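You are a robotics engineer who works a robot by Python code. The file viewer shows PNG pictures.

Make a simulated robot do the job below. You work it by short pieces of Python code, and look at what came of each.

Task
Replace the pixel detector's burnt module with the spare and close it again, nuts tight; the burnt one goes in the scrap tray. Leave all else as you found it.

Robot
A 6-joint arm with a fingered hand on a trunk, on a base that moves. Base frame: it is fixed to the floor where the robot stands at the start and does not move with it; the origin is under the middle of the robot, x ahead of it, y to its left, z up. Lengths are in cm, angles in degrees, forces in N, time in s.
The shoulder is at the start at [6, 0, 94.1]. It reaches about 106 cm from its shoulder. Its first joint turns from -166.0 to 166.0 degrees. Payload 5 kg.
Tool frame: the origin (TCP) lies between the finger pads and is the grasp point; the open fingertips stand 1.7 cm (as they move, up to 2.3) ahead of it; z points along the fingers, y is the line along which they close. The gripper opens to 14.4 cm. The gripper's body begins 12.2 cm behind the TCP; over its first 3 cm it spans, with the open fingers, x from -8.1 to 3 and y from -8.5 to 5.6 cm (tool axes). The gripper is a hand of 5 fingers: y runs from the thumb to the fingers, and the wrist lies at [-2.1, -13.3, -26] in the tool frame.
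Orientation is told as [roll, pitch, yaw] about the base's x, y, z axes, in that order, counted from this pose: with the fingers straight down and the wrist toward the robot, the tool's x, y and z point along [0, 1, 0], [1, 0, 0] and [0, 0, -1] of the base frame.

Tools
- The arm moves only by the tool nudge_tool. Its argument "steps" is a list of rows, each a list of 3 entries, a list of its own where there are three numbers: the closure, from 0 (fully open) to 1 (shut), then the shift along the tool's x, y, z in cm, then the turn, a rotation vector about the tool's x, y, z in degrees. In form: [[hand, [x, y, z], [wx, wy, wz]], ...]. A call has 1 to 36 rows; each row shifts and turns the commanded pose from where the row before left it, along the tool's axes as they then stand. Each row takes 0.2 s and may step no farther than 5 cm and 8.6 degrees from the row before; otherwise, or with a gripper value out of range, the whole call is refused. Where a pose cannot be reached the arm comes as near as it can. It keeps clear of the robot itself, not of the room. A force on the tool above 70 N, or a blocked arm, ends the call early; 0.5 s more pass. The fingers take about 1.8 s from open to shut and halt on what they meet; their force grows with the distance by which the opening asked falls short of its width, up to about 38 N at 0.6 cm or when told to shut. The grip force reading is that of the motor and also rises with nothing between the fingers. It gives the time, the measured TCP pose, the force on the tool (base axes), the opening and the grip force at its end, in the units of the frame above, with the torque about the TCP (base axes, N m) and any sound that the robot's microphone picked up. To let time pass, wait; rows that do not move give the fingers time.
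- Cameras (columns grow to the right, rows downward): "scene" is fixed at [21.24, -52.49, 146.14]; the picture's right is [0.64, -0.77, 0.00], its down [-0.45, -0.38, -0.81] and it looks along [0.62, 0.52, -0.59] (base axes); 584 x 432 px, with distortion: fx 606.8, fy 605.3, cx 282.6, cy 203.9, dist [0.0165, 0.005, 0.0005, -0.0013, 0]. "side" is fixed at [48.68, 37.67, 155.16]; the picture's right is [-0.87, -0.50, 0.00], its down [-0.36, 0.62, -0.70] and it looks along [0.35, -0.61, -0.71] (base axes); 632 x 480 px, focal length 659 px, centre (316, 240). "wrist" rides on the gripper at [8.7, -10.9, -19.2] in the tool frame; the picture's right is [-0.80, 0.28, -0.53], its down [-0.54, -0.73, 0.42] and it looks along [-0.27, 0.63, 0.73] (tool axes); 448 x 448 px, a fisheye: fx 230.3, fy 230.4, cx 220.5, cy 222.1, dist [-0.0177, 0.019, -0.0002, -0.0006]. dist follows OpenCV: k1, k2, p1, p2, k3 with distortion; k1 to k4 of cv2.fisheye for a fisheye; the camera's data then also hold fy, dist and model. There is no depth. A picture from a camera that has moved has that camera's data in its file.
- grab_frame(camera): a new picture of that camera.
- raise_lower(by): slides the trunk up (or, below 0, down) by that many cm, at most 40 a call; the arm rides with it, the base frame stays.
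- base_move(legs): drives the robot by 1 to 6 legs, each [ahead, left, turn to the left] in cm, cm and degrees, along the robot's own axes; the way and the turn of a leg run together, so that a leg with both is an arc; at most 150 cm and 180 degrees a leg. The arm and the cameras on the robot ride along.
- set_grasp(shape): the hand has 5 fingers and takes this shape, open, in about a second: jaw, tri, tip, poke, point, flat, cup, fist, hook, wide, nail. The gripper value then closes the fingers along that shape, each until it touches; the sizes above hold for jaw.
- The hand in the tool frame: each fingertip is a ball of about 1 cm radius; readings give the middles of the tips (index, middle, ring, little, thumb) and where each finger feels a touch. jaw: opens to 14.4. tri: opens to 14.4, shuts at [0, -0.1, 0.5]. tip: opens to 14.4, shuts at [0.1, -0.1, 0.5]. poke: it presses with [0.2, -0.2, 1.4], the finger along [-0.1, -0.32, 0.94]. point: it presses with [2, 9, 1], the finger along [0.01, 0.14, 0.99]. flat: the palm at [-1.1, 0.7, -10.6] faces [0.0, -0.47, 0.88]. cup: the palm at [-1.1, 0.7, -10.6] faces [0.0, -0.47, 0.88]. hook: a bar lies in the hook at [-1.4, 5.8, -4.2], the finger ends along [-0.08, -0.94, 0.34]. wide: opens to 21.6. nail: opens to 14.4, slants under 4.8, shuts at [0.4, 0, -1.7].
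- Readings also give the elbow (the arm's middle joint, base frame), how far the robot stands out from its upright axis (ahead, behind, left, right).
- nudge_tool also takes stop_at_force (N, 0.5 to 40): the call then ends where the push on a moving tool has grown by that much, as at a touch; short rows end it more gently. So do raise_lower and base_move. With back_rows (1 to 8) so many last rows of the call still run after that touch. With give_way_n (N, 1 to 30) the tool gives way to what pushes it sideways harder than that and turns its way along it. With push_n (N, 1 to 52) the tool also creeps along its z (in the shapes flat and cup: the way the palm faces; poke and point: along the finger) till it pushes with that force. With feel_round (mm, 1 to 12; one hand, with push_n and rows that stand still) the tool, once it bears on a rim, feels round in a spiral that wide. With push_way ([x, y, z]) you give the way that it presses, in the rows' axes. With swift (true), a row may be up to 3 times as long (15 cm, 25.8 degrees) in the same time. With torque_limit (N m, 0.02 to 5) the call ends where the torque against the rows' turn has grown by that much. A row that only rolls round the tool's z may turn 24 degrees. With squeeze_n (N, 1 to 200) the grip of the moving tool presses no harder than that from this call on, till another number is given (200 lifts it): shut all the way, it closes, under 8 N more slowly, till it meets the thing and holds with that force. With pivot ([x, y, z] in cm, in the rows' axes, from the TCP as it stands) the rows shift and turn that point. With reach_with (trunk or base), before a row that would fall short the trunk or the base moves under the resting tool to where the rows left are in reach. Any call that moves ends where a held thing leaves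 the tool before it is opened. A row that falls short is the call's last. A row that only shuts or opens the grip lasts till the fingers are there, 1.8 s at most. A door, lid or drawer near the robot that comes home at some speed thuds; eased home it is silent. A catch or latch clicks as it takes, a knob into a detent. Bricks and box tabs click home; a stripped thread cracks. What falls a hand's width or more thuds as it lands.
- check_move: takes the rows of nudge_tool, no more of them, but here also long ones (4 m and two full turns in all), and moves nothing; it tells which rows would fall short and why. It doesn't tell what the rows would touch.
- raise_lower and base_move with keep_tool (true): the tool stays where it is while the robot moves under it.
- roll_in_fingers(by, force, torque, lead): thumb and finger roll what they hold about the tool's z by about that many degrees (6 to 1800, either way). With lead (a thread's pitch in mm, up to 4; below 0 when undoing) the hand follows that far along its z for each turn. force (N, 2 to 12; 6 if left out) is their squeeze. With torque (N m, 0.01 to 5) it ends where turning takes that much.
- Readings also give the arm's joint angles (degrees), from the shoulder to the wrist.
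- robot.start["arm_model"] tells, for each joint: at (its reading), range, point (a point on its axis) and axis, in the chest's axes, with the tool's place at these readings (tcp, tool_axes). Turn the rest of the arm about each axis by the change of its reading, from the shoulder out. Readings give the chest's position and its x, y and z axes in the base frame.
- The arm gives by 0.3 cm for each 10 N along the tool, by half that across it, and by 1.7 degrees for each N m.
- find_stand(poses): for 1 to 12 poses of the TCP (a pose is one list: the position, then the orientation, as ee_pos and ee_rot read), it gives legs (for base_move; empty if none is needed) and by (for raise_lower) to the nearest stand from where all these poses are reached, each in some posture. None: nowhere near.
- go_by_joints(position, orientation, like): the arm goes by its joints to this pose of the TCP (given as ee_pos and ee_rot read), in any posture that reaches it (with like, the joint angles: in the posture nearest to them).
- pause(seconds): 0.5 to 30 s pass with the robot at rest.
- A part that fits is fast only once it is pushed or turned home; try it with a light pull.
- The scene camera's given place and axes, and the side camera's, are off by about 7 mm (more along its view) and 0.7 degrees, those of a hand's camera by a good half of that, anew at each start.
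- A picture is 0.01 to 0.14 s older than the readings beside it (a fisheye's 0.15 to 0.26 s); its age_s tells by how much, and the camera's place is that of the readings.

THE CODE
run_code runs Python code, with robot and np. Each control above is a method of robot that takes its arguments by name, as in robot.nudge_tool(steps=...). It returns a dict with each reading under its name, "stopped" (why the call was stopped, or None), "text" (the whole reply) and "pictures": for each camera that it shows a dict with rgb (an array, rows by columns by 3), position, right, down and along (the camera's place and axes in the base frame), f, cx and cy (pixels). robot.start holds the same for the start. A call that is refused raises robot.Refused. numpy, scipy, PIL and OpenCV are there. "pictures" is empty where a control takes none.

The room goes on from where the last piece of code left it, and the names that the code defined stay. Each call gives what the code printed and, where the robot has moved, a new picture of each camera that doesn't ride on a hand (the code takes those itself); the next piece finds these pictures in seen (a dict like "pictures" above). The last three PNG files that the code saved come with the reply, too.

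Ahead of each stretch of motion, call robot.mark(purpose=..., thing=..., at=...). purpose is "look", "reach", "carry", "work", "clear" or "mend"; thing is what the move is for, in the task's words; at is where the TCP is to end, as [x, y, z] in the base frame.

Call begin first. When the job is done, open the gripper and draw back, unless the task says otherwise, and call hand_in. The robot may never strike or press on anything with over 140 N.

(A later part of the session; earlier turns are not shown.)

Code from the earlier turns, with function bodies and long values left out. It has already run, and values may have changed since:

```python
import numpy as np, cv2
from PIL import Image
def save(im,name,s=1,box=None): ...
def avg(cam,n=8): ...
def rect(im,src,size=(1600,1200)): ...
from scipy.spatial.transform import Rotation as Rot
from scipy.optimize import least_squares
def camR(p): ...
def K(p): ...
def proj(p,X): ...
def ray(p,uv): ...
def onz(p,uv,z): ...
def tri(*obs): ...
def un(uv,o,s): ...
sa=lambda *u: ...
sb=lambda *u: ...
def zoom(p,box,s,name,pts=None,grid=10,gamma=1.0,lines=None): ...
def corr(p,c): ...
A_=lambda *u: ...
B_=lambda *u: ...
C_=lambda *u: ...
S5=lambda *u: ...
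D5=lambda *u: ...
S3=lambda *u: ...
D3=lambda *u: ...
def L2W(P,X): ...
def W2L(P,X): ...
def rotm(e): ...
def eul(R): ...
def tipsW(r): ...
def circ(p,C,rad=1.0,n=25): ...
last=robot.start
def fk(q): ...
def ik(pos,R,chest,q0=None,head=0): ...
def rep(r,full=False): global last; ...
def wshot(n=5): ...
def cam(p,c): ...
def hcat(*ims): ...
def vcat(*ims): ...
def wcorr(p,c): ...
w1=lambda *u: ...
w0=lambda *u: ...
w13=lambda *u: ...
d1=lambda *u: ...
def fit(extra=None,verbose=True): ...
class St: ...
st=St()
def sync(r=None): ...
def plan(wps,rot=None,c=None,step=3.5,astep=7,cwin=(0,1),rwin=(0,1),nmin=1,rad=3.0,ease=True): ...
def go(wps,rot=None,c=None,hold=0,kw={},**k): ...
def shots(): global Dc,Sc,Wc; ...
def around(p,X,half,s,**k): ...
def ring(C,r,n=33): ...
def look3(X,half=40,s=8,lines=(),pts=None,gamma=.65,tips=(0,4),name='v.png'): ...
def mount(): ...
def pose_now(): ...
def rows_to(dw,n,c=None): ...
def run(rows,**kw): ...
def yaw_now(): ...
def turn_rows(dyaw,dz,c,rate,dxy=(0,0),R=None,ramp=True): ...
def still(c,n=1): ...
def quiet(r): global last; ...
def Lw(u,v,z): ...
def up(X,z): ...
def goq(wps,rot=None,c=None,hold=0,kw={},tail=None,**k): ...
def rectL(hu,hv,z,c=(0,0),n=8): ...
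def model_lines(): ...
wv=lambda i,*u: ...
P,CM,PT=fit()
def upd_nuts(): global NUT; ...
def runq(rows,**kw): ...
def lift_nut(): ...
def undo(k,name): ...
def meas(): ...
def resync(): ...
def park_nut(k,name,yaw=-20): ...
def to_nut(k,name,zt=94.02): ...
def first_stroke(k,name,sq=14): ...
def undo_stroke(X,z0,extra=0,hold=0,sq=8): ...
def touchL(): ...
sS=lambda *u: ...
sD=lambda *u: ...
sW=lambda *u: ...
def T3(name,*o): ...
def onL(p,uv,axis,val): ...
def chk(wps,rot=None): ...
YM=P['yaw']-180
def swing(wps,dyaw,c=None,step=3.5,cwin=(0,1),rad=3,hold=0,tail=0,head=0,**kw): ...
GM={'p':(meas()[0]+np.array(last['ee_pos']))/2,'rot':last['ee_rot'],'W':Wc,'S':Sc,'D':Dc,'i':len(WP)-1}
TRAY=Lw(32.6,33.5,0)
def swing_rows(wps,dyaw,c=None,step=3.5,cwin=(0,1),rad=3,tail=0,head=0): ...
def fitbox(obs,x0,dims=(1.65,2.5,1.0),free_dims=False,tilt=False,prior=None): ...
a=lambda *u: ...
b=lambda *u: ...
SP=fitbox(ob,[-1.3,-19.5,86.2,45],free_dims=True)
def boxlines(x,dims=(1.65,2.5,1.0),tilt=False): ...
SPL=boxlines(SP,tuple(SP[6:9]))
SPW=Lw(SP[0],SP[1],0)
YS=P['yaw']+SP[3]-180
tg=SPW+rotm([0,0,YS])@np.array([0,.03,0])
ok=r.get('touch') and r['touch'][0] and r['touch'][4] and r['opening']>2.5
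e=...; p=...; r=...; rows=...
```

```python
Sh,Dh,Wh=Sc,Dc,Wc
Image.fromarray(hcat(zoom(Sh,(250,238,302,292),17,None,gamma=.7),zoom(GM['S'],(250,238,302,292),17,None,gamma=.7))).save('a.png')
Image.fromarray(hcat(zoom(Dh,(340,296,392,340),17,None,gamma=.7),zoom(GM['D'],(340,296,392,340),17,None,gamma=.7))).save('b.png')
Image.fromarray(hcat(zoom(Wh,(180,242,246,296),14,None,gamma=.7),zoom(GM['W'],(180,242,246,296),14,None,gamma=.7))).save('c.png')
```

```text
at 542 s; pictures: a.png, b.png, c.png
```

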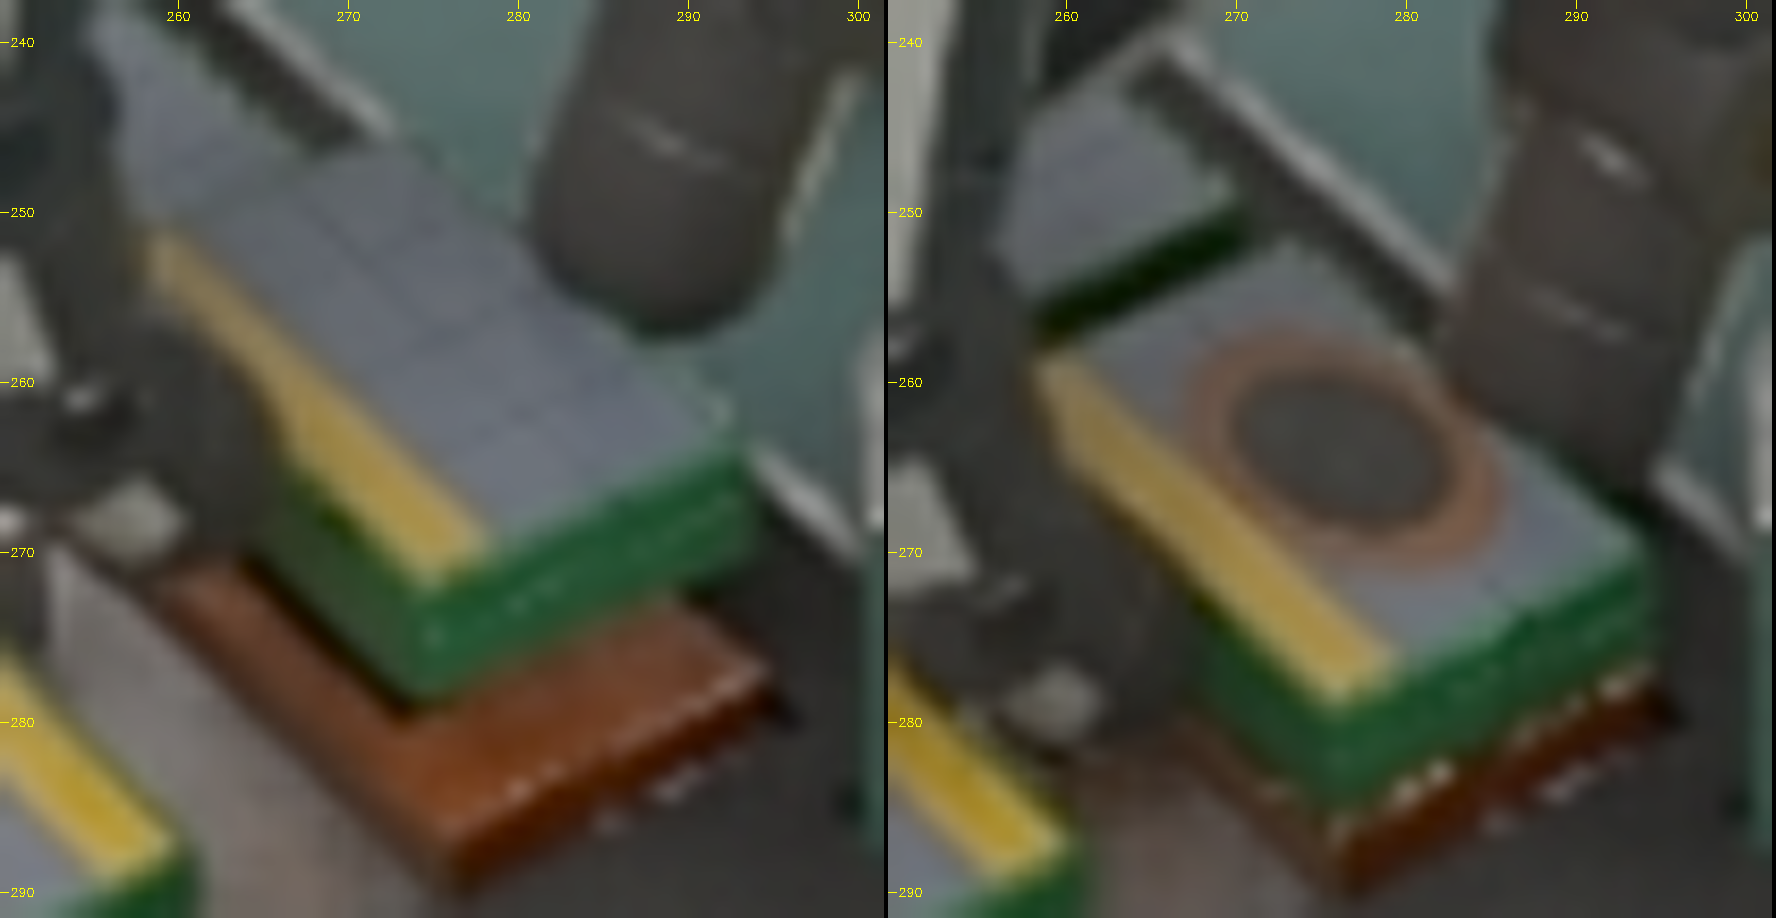

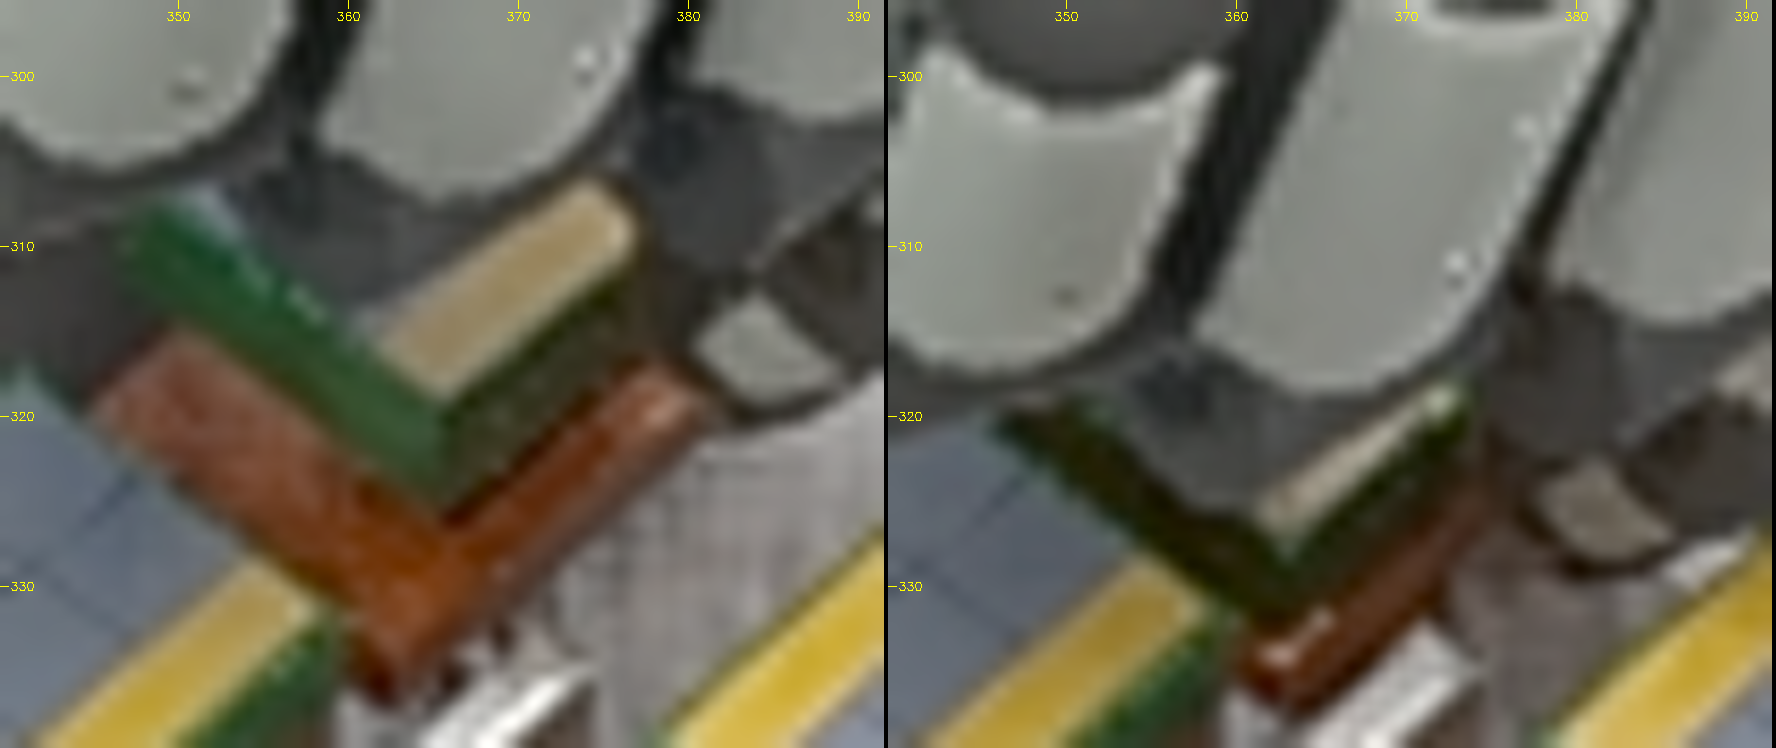

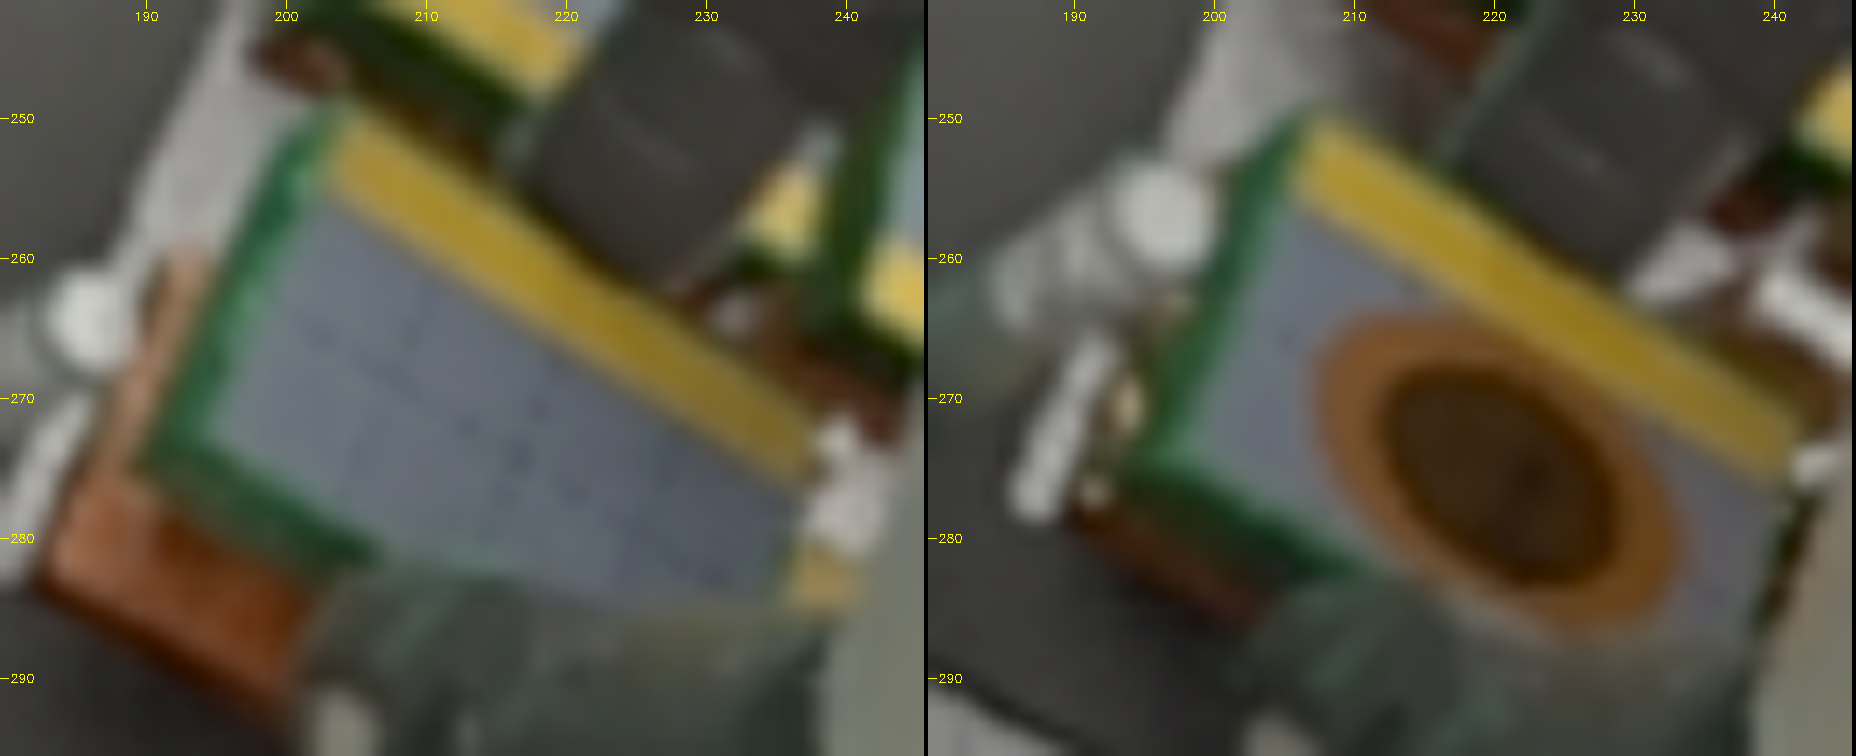

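```python
a=lambda *u:un(u,(250,238),17);b=lambda *u:un(u,(340,296),17);c_=lambda *u:un(u,(180,242),14)
ZT=89.57;CTR=np.array([2.7,-2.79,ZT])
F=[]
for cur,ref,z in [((428,592),(452,704),0),((497,553),(517,662),0),((745,440),(767,552),0),((402,143),(404,240),0),((170,230),(180,348),0),((425,708),(450,812),-1.15)]:
    F.append(('S',onL(GM['S'],a(*ref),2,ZT+z)-CTR,a(*cur)))
for cur,ref in [((352,108),(394,115)),((318,190),(360,198)),((203,437),(250,452)),((820,425),(877,425)),((797,493),(850,495))]:
    F.append(('W',onL(GM['W'],c_(*ref),2,ZT)-CTR,c_(*cur)))
F.append(('D',onL(GM['D'],b(395,557),2,ZT)-CTR,b(442,402)))
F.append(('D',np.array([-1.6,2.5,-1.17]),b(440,515)));F.append(('D',np.array([1.6,2.5,-1.17]),b(118,268)))
for f in F: print(f[0],f[1])
stud=onL(GM['W'],c_(237,210),2,93.13);print('stud',stud)
def relfit(F,cams,statics,x0=(0,0,1.5)):
    def f(x):
        R=Rot.from_euler('xyz',x[3:6],degrees=True).as_matrix();r=[]
        cw=dict(cams['W']);cw['position']=cw['position']+x[6:9]
        for c,X,uv in F: r+=list((proj(cw if c=='W' else cams[c],L2W(P,R@X+CTR+x[:3]))[0]-uv)/.35)
        for X,uv in statics: r+=list((proj(cw,L2W(P,X))[0]-uv)/.35)
        return r+list(x[6:9]/.1)+list(x[3:5]/5)
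    s=least_squares(f,np.r_[x0,np.zeros(6)]);sd=np.sqrt(np.diag(np.linalg.inv(s.jac.T@s.jac)))
    print('shift',s.x[:3],'rot',s.x[3:6],'camoff',s.x[6:],'sd',sd[:6],'rms',np.sqrt(np.mean(s.fun**2)).round(2));return s.x
x=relfit(F,{'S':Sh,'D':Dh,'W':Wh},[(stud,c_(92,318))])
```

```text
S [-1.3  -2.27  0.  ]
S [-0.6  -2.19  0.  ]
S [ 1.78 -2.35  0.  ]
S [1.67 2.57 0.  ]
S [-0.6   2.57  0.  ]
S [-1.34 -2.28 -1.15]
W [-1.65 -2.03  0.  ]
W [-0.87 -2.03  0.  ]
W [ 1.39 -2.08  0.  ]
W [-1.55  2.77  0.  ]
W [-0.85  2.71  0.  ]
D [-1.46  2.43  0.  ]
D [-1.6   2.5  -1.17]
D [ 1.6   2.5  -1.17]
stud [ 4.44 -6.75 93.13]
shift [-0.25 -0.28  1.59] rot [ 0.35 -0.05 -2.09] camoff [-0.07 -0.01  0.09] sd [0.02 0.02 0.02 0.46 0.72 0.27] rms 1.25
at 542 s; pictures: none, as the robot has not moved
```

```python
for ZT in (89.65,89.75,89.85):
    CTR=np.array([2.7,-2.79,ZT]);F=[]
    for cur,ref,z in [((428,592),(452,704),ZT),((497,553),(517,662),ZT),((745,440),(767,552),ZT-.1),((402,143),(404,240),ZT),((170,230),(180,348),ZT),((425,708),(450,812),88.45)]:
        F.append(('S',onL(GM['S'],a(*ref),2,z)-CTR,a(*cur)))
    for cur,ref in [((352,108),(394,115)),((318,190),(360,198)),((203,437),(250,452)),((820,425),(877,425)),((797,493),(850,495))]:
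        F.append(('W',onL(GM['W'],c_(*ref),2,ZT)-CTR,c_(*cur)))
    F.append(('D',onL(GM['D'],b(395,557),2,ZT)-CTR,b(442,402)))
    print(ZT,np.array([f[1][:2] for f in F]).round(2).tolist())
    x=relfit(F,{'S':Sh,'D':Dh,'W':Wh},[(stud,c_(92,318))])
    x=relfit([f for f in F if f[0]!='W'],{'S':Sh,'D':Dh,'W':Wh},[])
print(W2L(P,GM['p']),GM['rot'])
```

```text
89.65 [[-1.34, -2.34], [-0.65, -2.26], [1.79, -2.34], [1.62, 2.49], [-0.65, 2.49], [-1.36, -2.3], [-1.6, -2.05], [-0.82, -2.06], [1.43, -2.11], [-1.5, 2.72], [-0.81, 2.66], [-1.5, 2.48]]
shift [-0.25 -0.25  1.53] rot [-0.13  1.56 -1.61] camoff [-0.06 -0.01  0.08] sd [0.02 0.02 0.03 0.48 0.89 0.3 ] rms 1.02
shift [-0.29 -0.31  1.59] rot [-0.38  1.36 -2.22] camoff [0. 0. 0.] sd [0.03 0.04 0.04 0.72 1.14 0.53] rms 1.08
89.75 [[-1.4, -2.43], [-0.71, -2.35], [1.72, -2.42], [1.56, 2.39], [-0.71, 2.39], [-1.36, -2.3], [-1.53, -2.09], [-0.76, -2.09], [1.48, -2.14], [-1.43, 2.66], [-0.75, 2.6], [-1.54, 2.54]]
shift [-0.25 -0.25  1.52] rot [-0.13  1.6  -1.61] camoff [-0.06 -0.01  0.07] sd [0.02 0.02 0.03 0.48 0.89 0.3 ] rms 1.01
shift [-0.29 -0.32  1.59] rot [-0.42  1.35 -2.25] camoff [0. 0. 0.] sd [0.03 0.04 0.04 0.72 1.13 0.53] rms 1.06
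89.85 [[-1.46, -2.52], [-0.77, -2.44], [1.66, -2.51], [1.49, 2.3], [-0.78, 2.3], [-1.36, -2.3], [-1.47, -2.12], [-0.71, -2.13], [1.53, -2.18], [-1.37, 2.6], [-0.69, 2.54], [-1.59, 2.6]]
shift [-0.25 -0.25  1.52] rot [-0.12  1.63 -1.6 ] camoff [-0.06 -0.01  0.07] sd [0.02 0.02 0.03 0.48 0.89 0.3 ] rms 1.01
shift [-0.29 -0.32  1.59] rot [-0.45  1.34 -2.28] camoff [0. 0. 0.] sd [0.03 0.04 0.04 0.71 1.12 0.53] rms 1.04
[ 2.71 -2.74 89.97] [0.0, 0.4, 165.8]
at 542 s; pictures: none, as the robot has not moved
```

```python
def move_rel(dl,dyaw=0,n=3,**kw):
    dw=Lw(*dl)-Lw(0,0,0);rows=[];R=st.R
    for i in range(n):
        w=[0,0,-dyaw/n];rows.append([float(st.c),[float(v) for v in R.T@dw/n],w]);R=R@Rot.from_rotvec(np.radians(w)).as_matrix()
    return runq(rows+still(st.c,1),**kw)
r=move_rel([.26,.27,-.85],1.8,n=4)
p,e=meas();print(W2L(P,p),e)
shots();Sh,Dh,Wh=Sc,Dc,Wc
Image.fromarray(hcat(zoom(Sh,(250,238,302,292),17,None,gamma=.7),zoom(GM['S'],(250,238,302,292),17,None,gamma=.7))).save('a.png')
Image.fromarray(hcat(zoom(Dh,(340,296,392,340),17,None,gamma=.7),zoom(GM['D'],(340,296,392,340),17,None,gamma=.7))).save('b.png')
Image.fromarray(hcat(zoom(Wh,(180,242,246,296),14,None,gamma=.7),zoom(GM['W'],(180,242,246,296),14,None,gamma=.7))).save('c.png')
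```

```text
t 543.1 p [68.85, -10.13, 91.34] [-0.2, -0.1, 167.1] F [0.7, -0.3, -0.9] T [0.03, -0.03, 0.0] op 2.95 g 8.4 touch [[0.01, 1.68, 0.64], None, None, None, [0.01, -1.48, 0.77]] [] 
[ 2.91 -2.38 91.24] [ -0.04  -0.12 167.21]
at 543 s; pictures: scene, side, a.png, b.png, c.png
```

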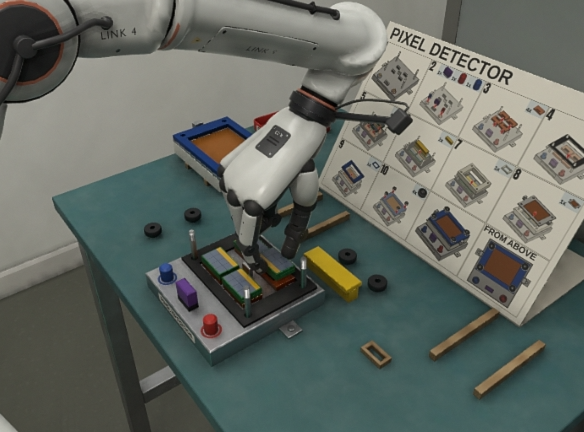

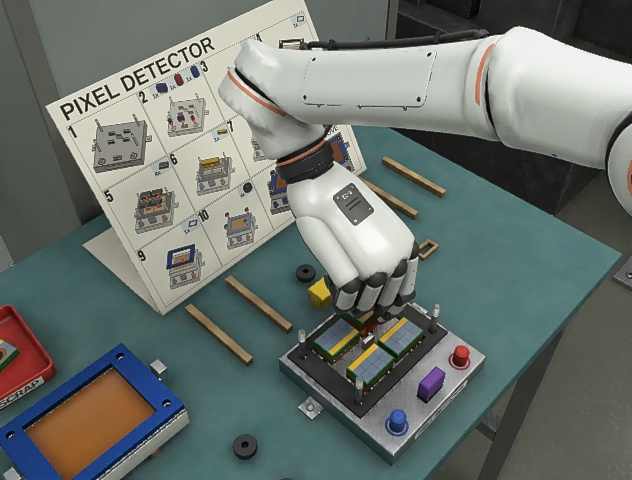

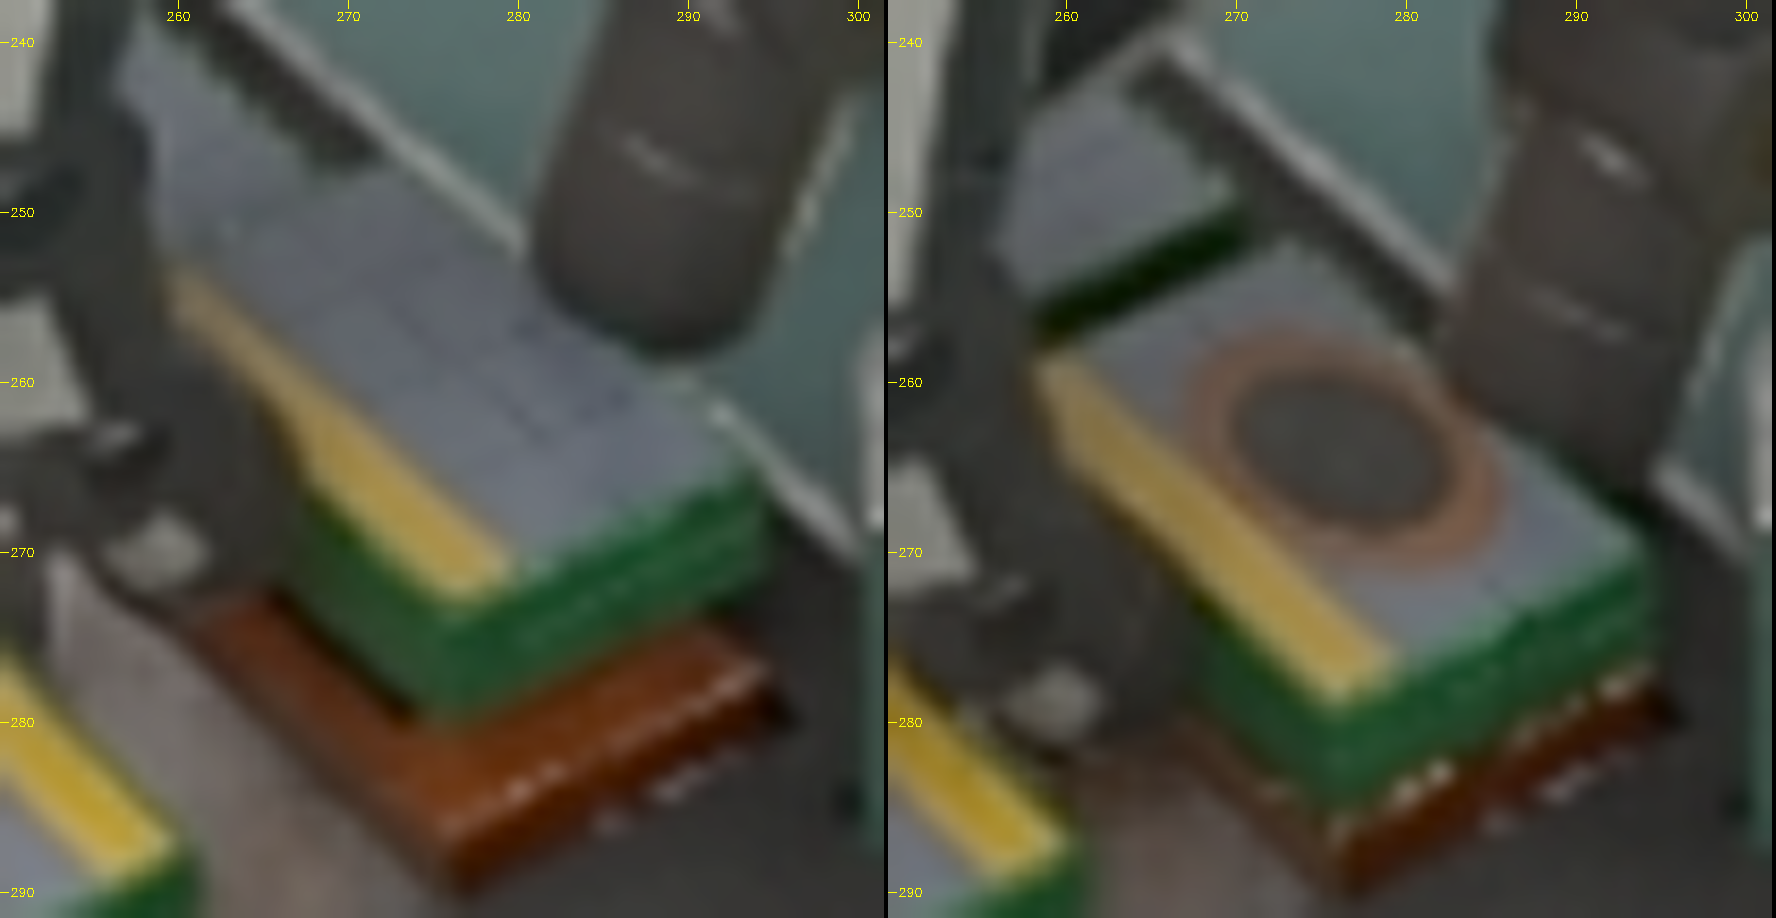

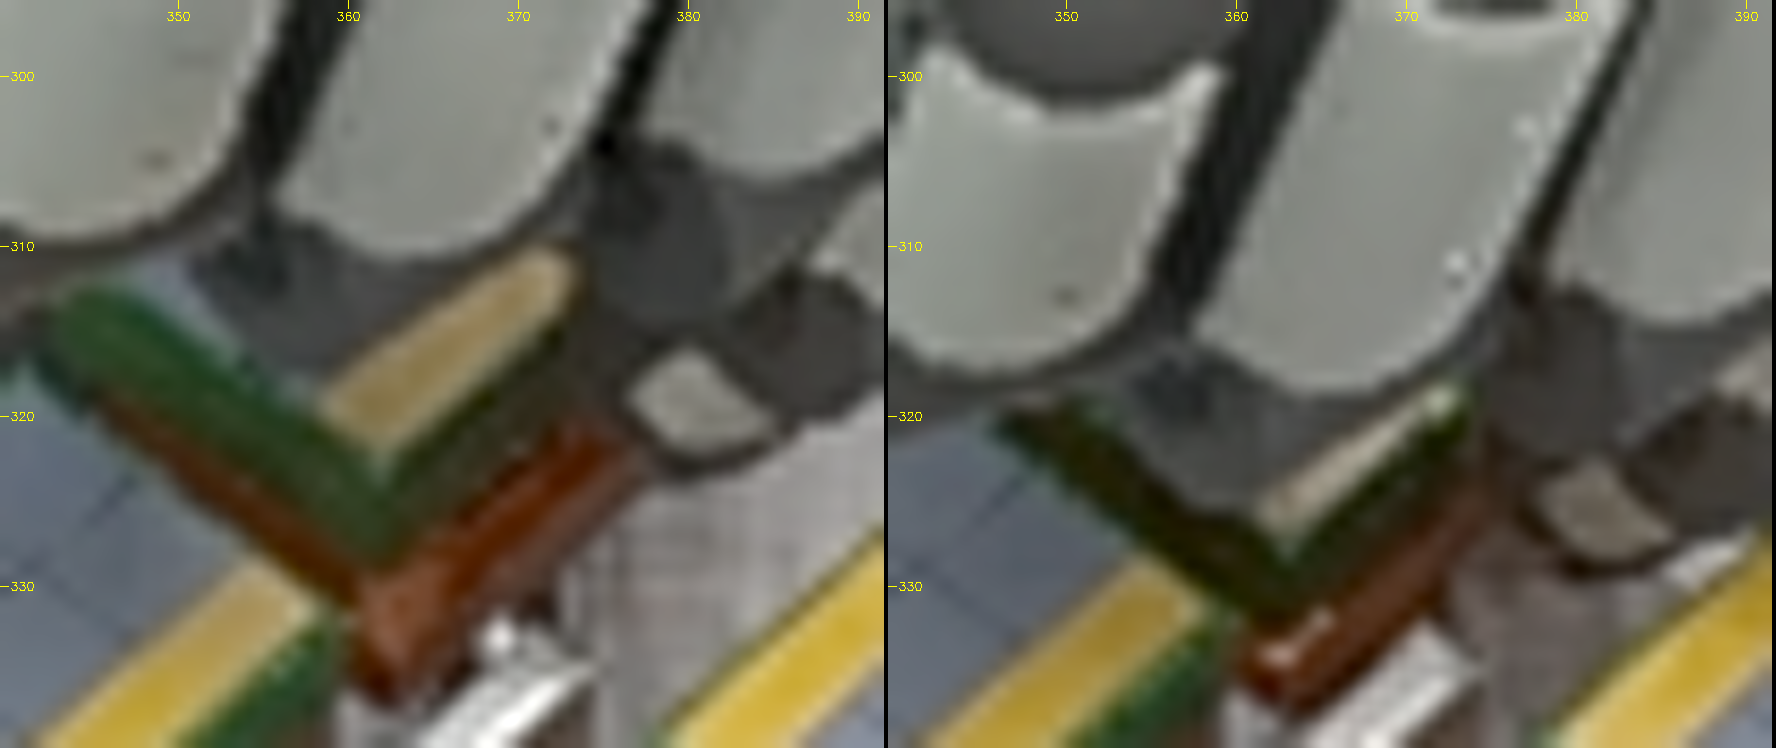

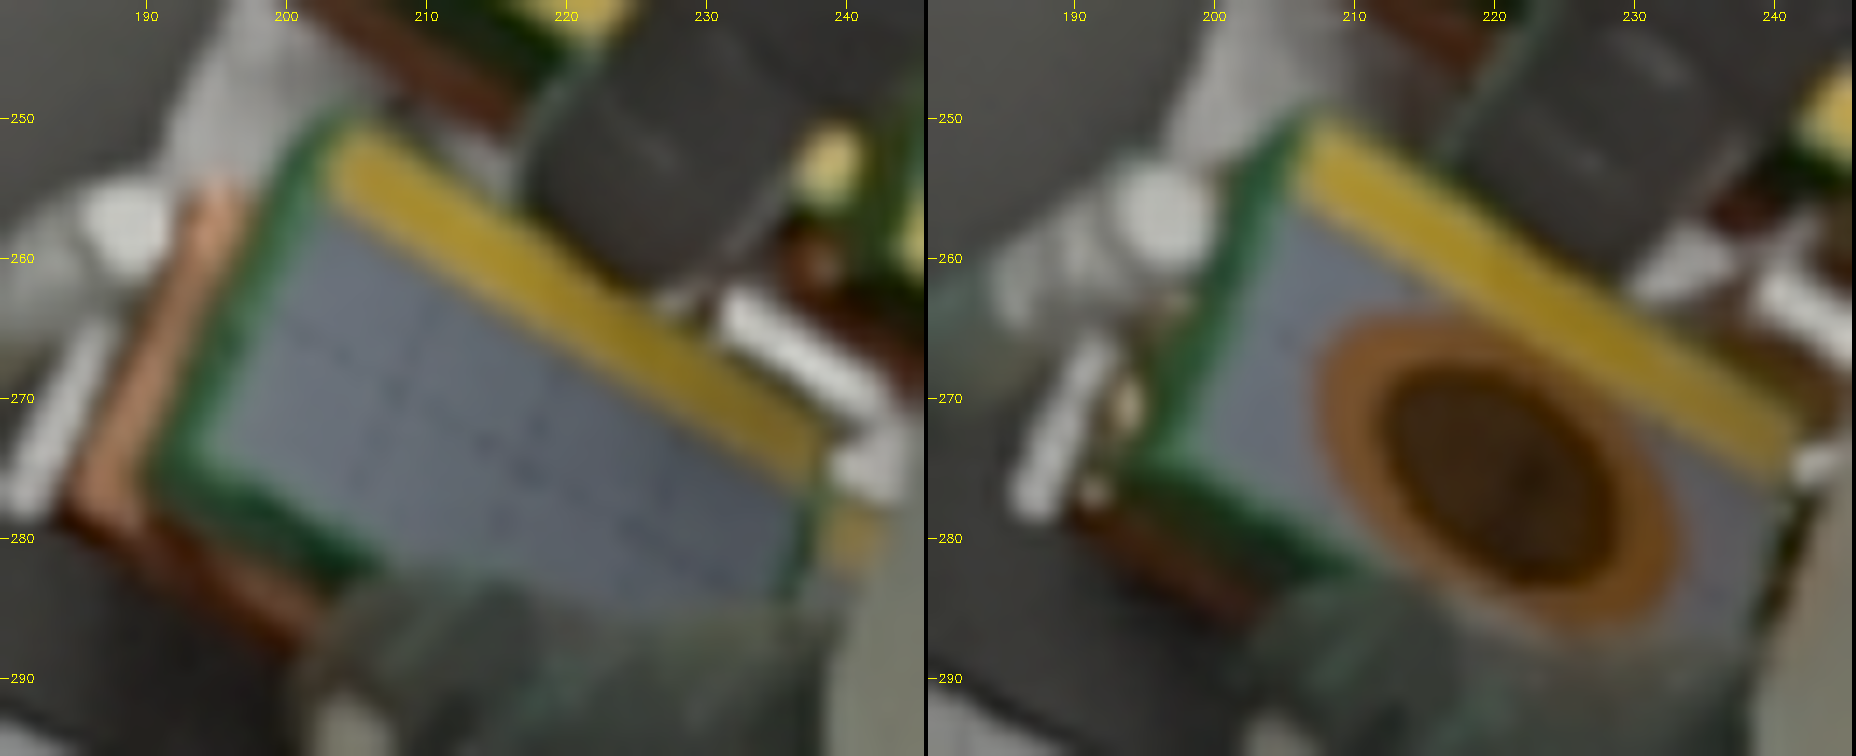

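```python
ZT=89.72;CTR=np.array([2.7,-2.79,ZT]);F=[]
for cur,ref,z in [((458,610),(452,704),ZT),((522,572),(517,662),ZT),((760,470),(767,552),ZT-.1),((188,258),(180,348),ZT),((448,728),(450,812),88.45)]:
    F.append(('S',onL(GM['S'],a(*ref),2,z)-CTR,a(*cur)))
for cur,ref in [((355,118),(394,115)),((320,198),(360,198)),((207,445),(250,452)),((822,430),(877,425)),((800,498),(850,495))]:
    F.append(('W',onL(GM['W'],c_(*ref),2,ZT)-CTR,c_(*cur)))
F.append(('D',onL(GM['D'],b(395,557),2,ZT)-CTR,b(380,467)))
x=relfit(F,{'S':Sh,'D':Dh,'W':Wh},[(stud,c_(127,222))])
x=relfit([f for f in F if f[0]!='W'],{'S':Sh,'D':Dh,'W':Wh},[])
# compare with the copper plate's corners directly
print('module bottom corners, side',onL(Dh,b(378,568),2,89.35),onL(Dh,b(48,345),2,89.35),'scene',onL(Sh,a(448,728),2,89.35),onL(Sh,a(762,570),2,89.35))
print('copper top corners, side',onL(Dh,b(392,655),2,88.38),'scene',onL(Sh,a(450,838),2,88.38),onL(Sh,a(772,668),2,88.38))
```

```text
shift [0.09 0.05 0.88] rot [0.37 1.31 0.02] camoff [-0.04 -0.1   0.1 ] sd [0.02 0.02 0.03 0.56 1.09 0.33] rms 0.81
shift [0.11 0.04 0.88] rot [ 0.35  1.7  -0.67] camoff [0. 0. 0.] sd [0.03 0.05 0.05 0.97 1.44 0.74] rms 0.67
module bottom corners, side [ 1.36 -0.33 89.35] [ 4.46 -0.16 89.35] scene [ 1.35 -5.08 89.35] [ 4.46 -5.1  89.35]
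copper top corners, side [ 1.21 -0.39 88.38] scene [ 1.21 -5.27 88.38] [ 4.45 -5.24 88.38]
at 543 s; pictures: none, as the robot has not moved
```

```python
robot.mark(purpose='work',thing='the spare module into its socket',at=[float(v) for v in Lw(2.85,-2.5,90.35)])
rows=rows_to(Lw(-.1,-.08,-.2)-Lw(0,0,0),2)+rows_to([0,0,-.9],11)
r=runq(rows,stop_at_force=4)
p,e=meas();print(W2L(P,p),e);print(touchL())
shots();Sh,Dh,Wh=Sc,Dc,Wc
def cmp3():
    Image.fromarray(hcat(zoom(Sc,(250,238,302,292),17,None,gamma=.7),zoom(GM['S'],(250,238,302,292),17,None,gamma=.7))).save('a.png')
    Image.fromarray(hcat(zoom(Dc,(340,296,392,340),17,None,gamma=.7),zoom(GM['D'],(340,296,392,340),17,None,gamma=.7))).save('b.png')
    Image.fromarray(hcat(zoom(Wc,(180,242,246,296),14,None,gamma=.7),zoom(GM['W'],(180,242,246,296),14,None,gamma=.7))).save('c.png')
cmp3()
```

```text
t 544.9 p [68.92, -10.11, 91.0] [-0.1, 0.1, 167.1] F [0.4, -0.2, 3.7] T [-0.02, -0.07, -0.03] op 2.57 g 8.9 touch [[0.15, 1.2, 0.71], None, None, None, [-0.35, -1.66, 1.29]] [] stopped in row 7: the force on the tool changed by as much as was aske
[ 2.88 -2.49 90.98] [ -0.12   0.06 167.27]
[[1.75, -2.7, 90.29], None, None, None, [4.6, -2.13, 89.71]]
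at 545 s; pictures: scene, side, a.png, b.png, c.png
```

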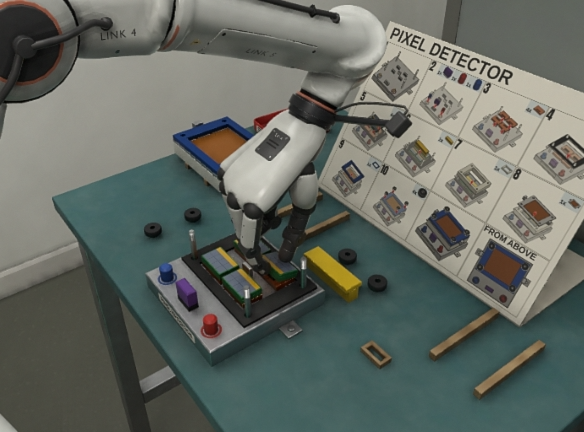

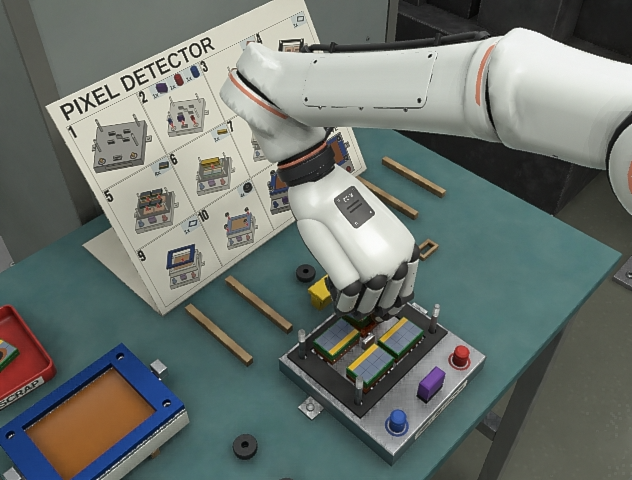

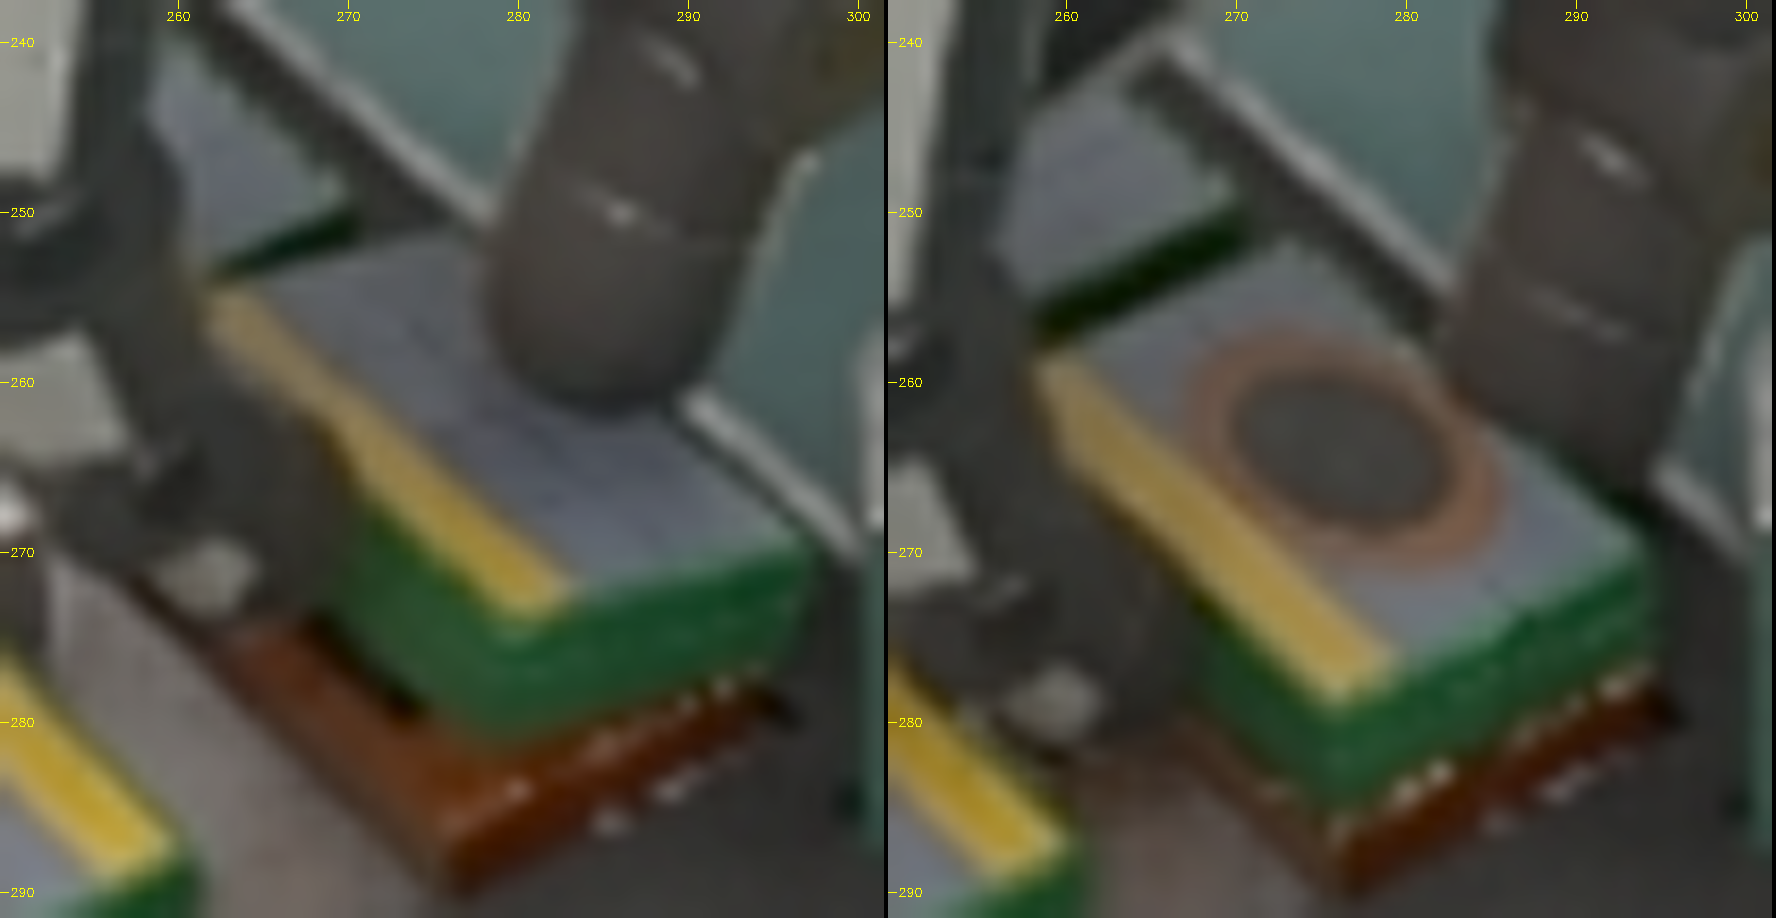

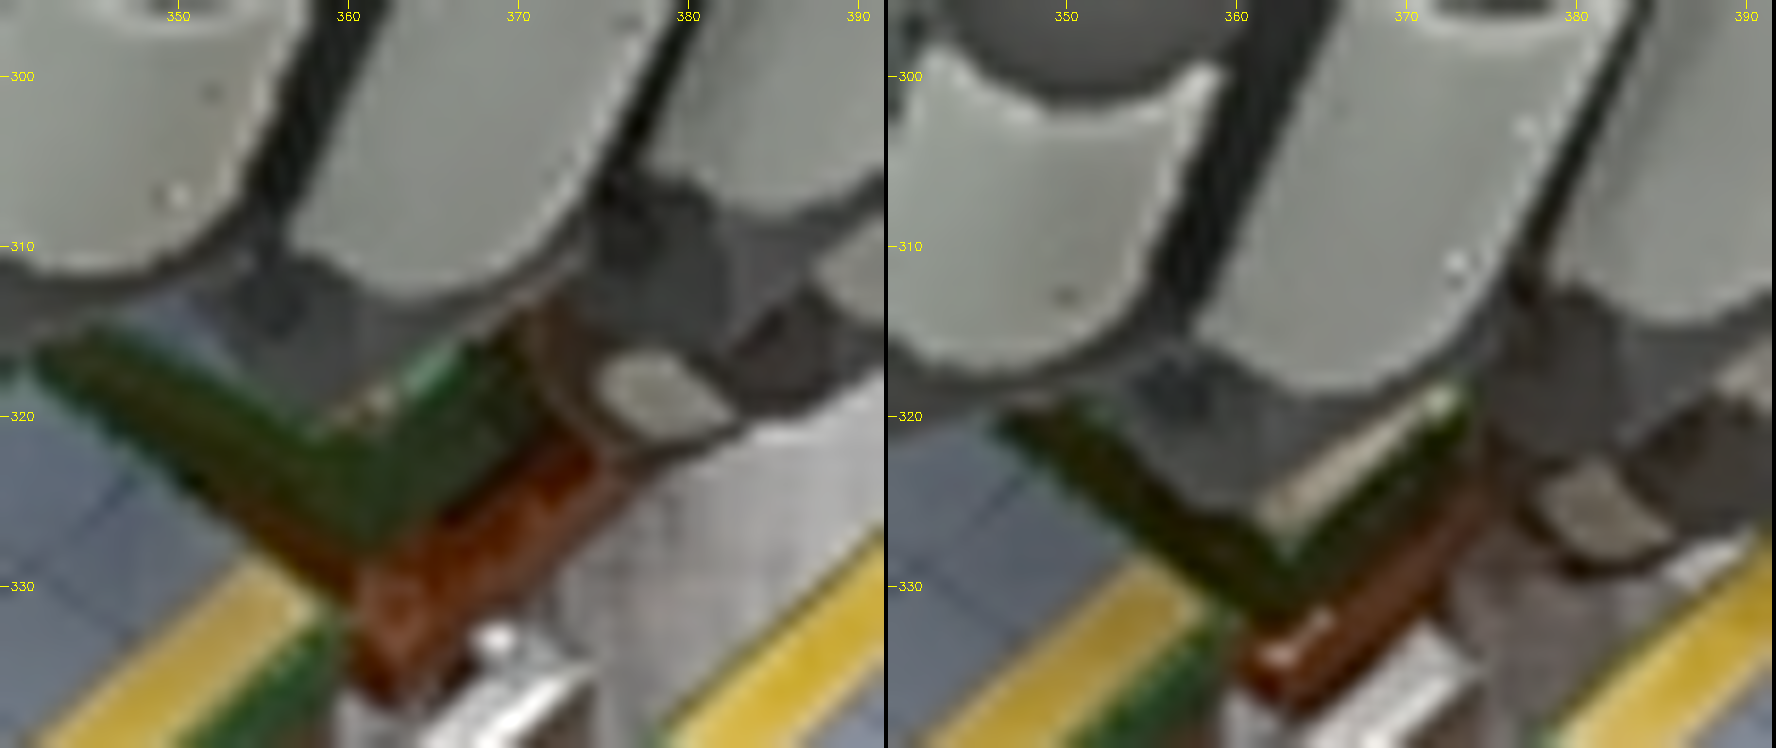

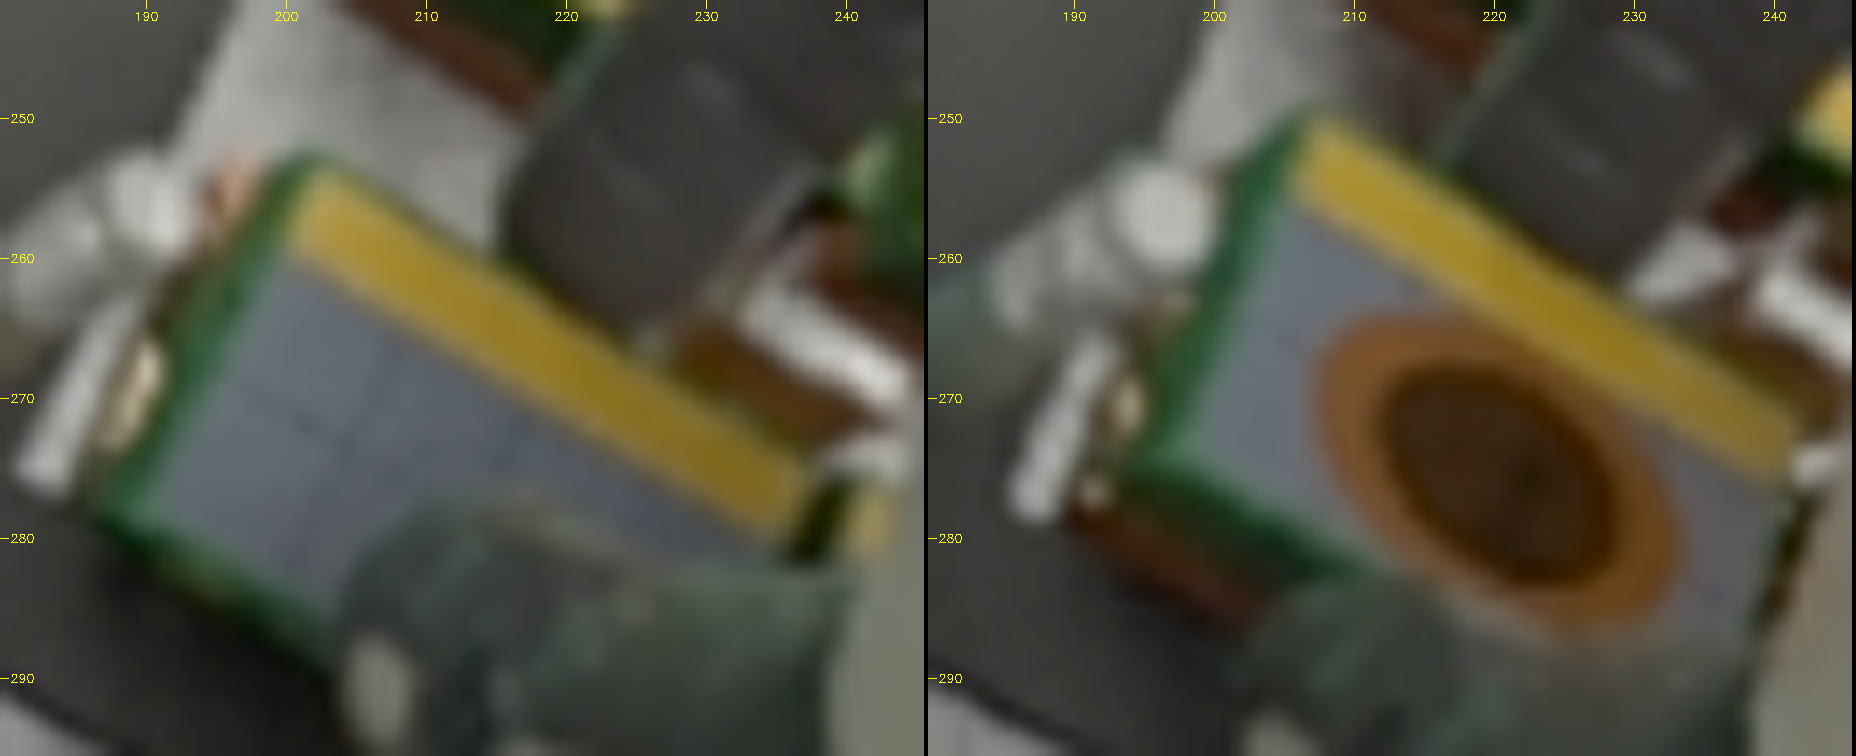

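```python
FS=dict(zip(['y_or','y_ir','fr','y_il','bot_nr'],[f[1] for f in F[:5]]));FW=dict(zip(['y_or','y_ir','g_fr','y_ol','y_il'],[f[1] for f in F[5:10]]));FD={'y_ol':F[10][1],'bot_nl':np.array([-1.45,2.42,-1.27])}
F2=[('S',FS['y_or'],a(525,622)),('S',FS['y_ir'],a(575,602)),('S',FS['fr'],a(818,545)),('S',FS['y_il'],a(240,282)),('S',FS['bot_nr'],a(497,748)),
('W',FW['y_or'],c_(318,168)),('W',FW['y_ir'],c_(280,250)),('W',FW['g_fr'],c_(145,503)),('W',FW['y_ol'],c_(812,478)),('W',FW['y_il'],c_(780,550)),('D',FD['bot_nl'],b(362,555))]
def relfit(F,cams,statics,x0=(0,0,1.5),tp=15):
    def f(x):
        R=Rot.from_euler('xyz',x[3:6],degrees=True).as_matrix();r=[]
        cw=dict(cams['W']);cw['position']=cw['position']+x[6:9]
        for c,X,uv in F: r+=list((proj(cw if c=='W' else cams[c],L2W(P,R@X+CTR+x[:3]))[0]-uv)/.35)
        for X,uv in statics: r+=list((proj(cw,L2W(P,X))[0]-uv)/.35)
        return r+list(x[6:9]/.1)+list(x[3:5]/tp)
    s=least_squares(f,np.r_[x0,np.zeros(6)]);sd=np.sqrt(np.diag(np.linalg.inv(s.jac.T@s.jac)))
    print('shift',s.x[:3],'rot',s.x[3:6],'camoff',s.x[6:],'sd',sd[:6],'rms',np.sqrt(np.mean(s.fun**2)).round(2))
    R=Rot.from_euler('xyz',s.x[3:6],degrees=True).as_matrix()
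    print('near top, far top, near bottom, far bottom:',[(R@np.array(q)+CTR+s.x[:3]).round(2).tolist() for q in ([-1.55,0,-.1],[1.65,0,-.1],[-1.55,0,-1.3],[1.65,0,-1.3])])
    return s.x
x=relfit(F2,{'S':Sc,'D':Dc,'W':Wc},[(stud,c_(147,205))])
print(W2L(P,tipsW(last)))
```

```text
shift [ 0.57 -0.06  0.32] rot [ 1.79 11.58  0.73] camoff [-0.01 -0.02 -0.01] sd [0.02 0.02 0.03 0.57 1.11 0.33] rms 0.82
near top, far top, near bottom, far bottom: [[1.73, -2.87, 90.25], [4.87, -2.83, 89.61], [1.49, -2.83, 89.08], [4.63, -2.79, 88.44]]
[[  1.02  -2.7   90.59]
 [  3.15  -1.31  99.44]
 [  3.56   1.02 100.31]
 [  3.61   2.69 101.05]
 [  4.75  -2.45  90.69]]
at 545 s; pictures: none, as the robot has not moved
```

```python
robot.mark(purpose='mend',thing='the spare module, leaning on its connector',at=[float(v) for v in Lw(2.55,-2.8,90.1)])
r=runq(still(.765)+rows_to(Lw(.25,-.15,.1)-Lw(0,0,0),1,c=.765)+still(.765,2))
p,e=meas();print(W2L(P,p),e);print(touchL());print(W2L(P,tipsW(last)))
shots();cmp3()
```

```text
t 547.2 p [68.96, -10.3, 91.03] [-0.1, -0.1, 167.1] F [0.25, -0.1, -0.19] T [0.0, -0.05, -0.03] op 3.52 g 0.0 touch None [] 
[ 3.09 -2.59 90.88] [  0.04  -0.07 167.33]
[]
[[  0.35  -2.74  90.43]
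 [  3.63  -1.45  98.41]
 [  4.02   0.82  99.31]
 [  4.11   2.57 100.15]
 [  5.69  -2.62  90.66]]
at 547 s; pictures: scene, side, a.png, b.png, c.png
```

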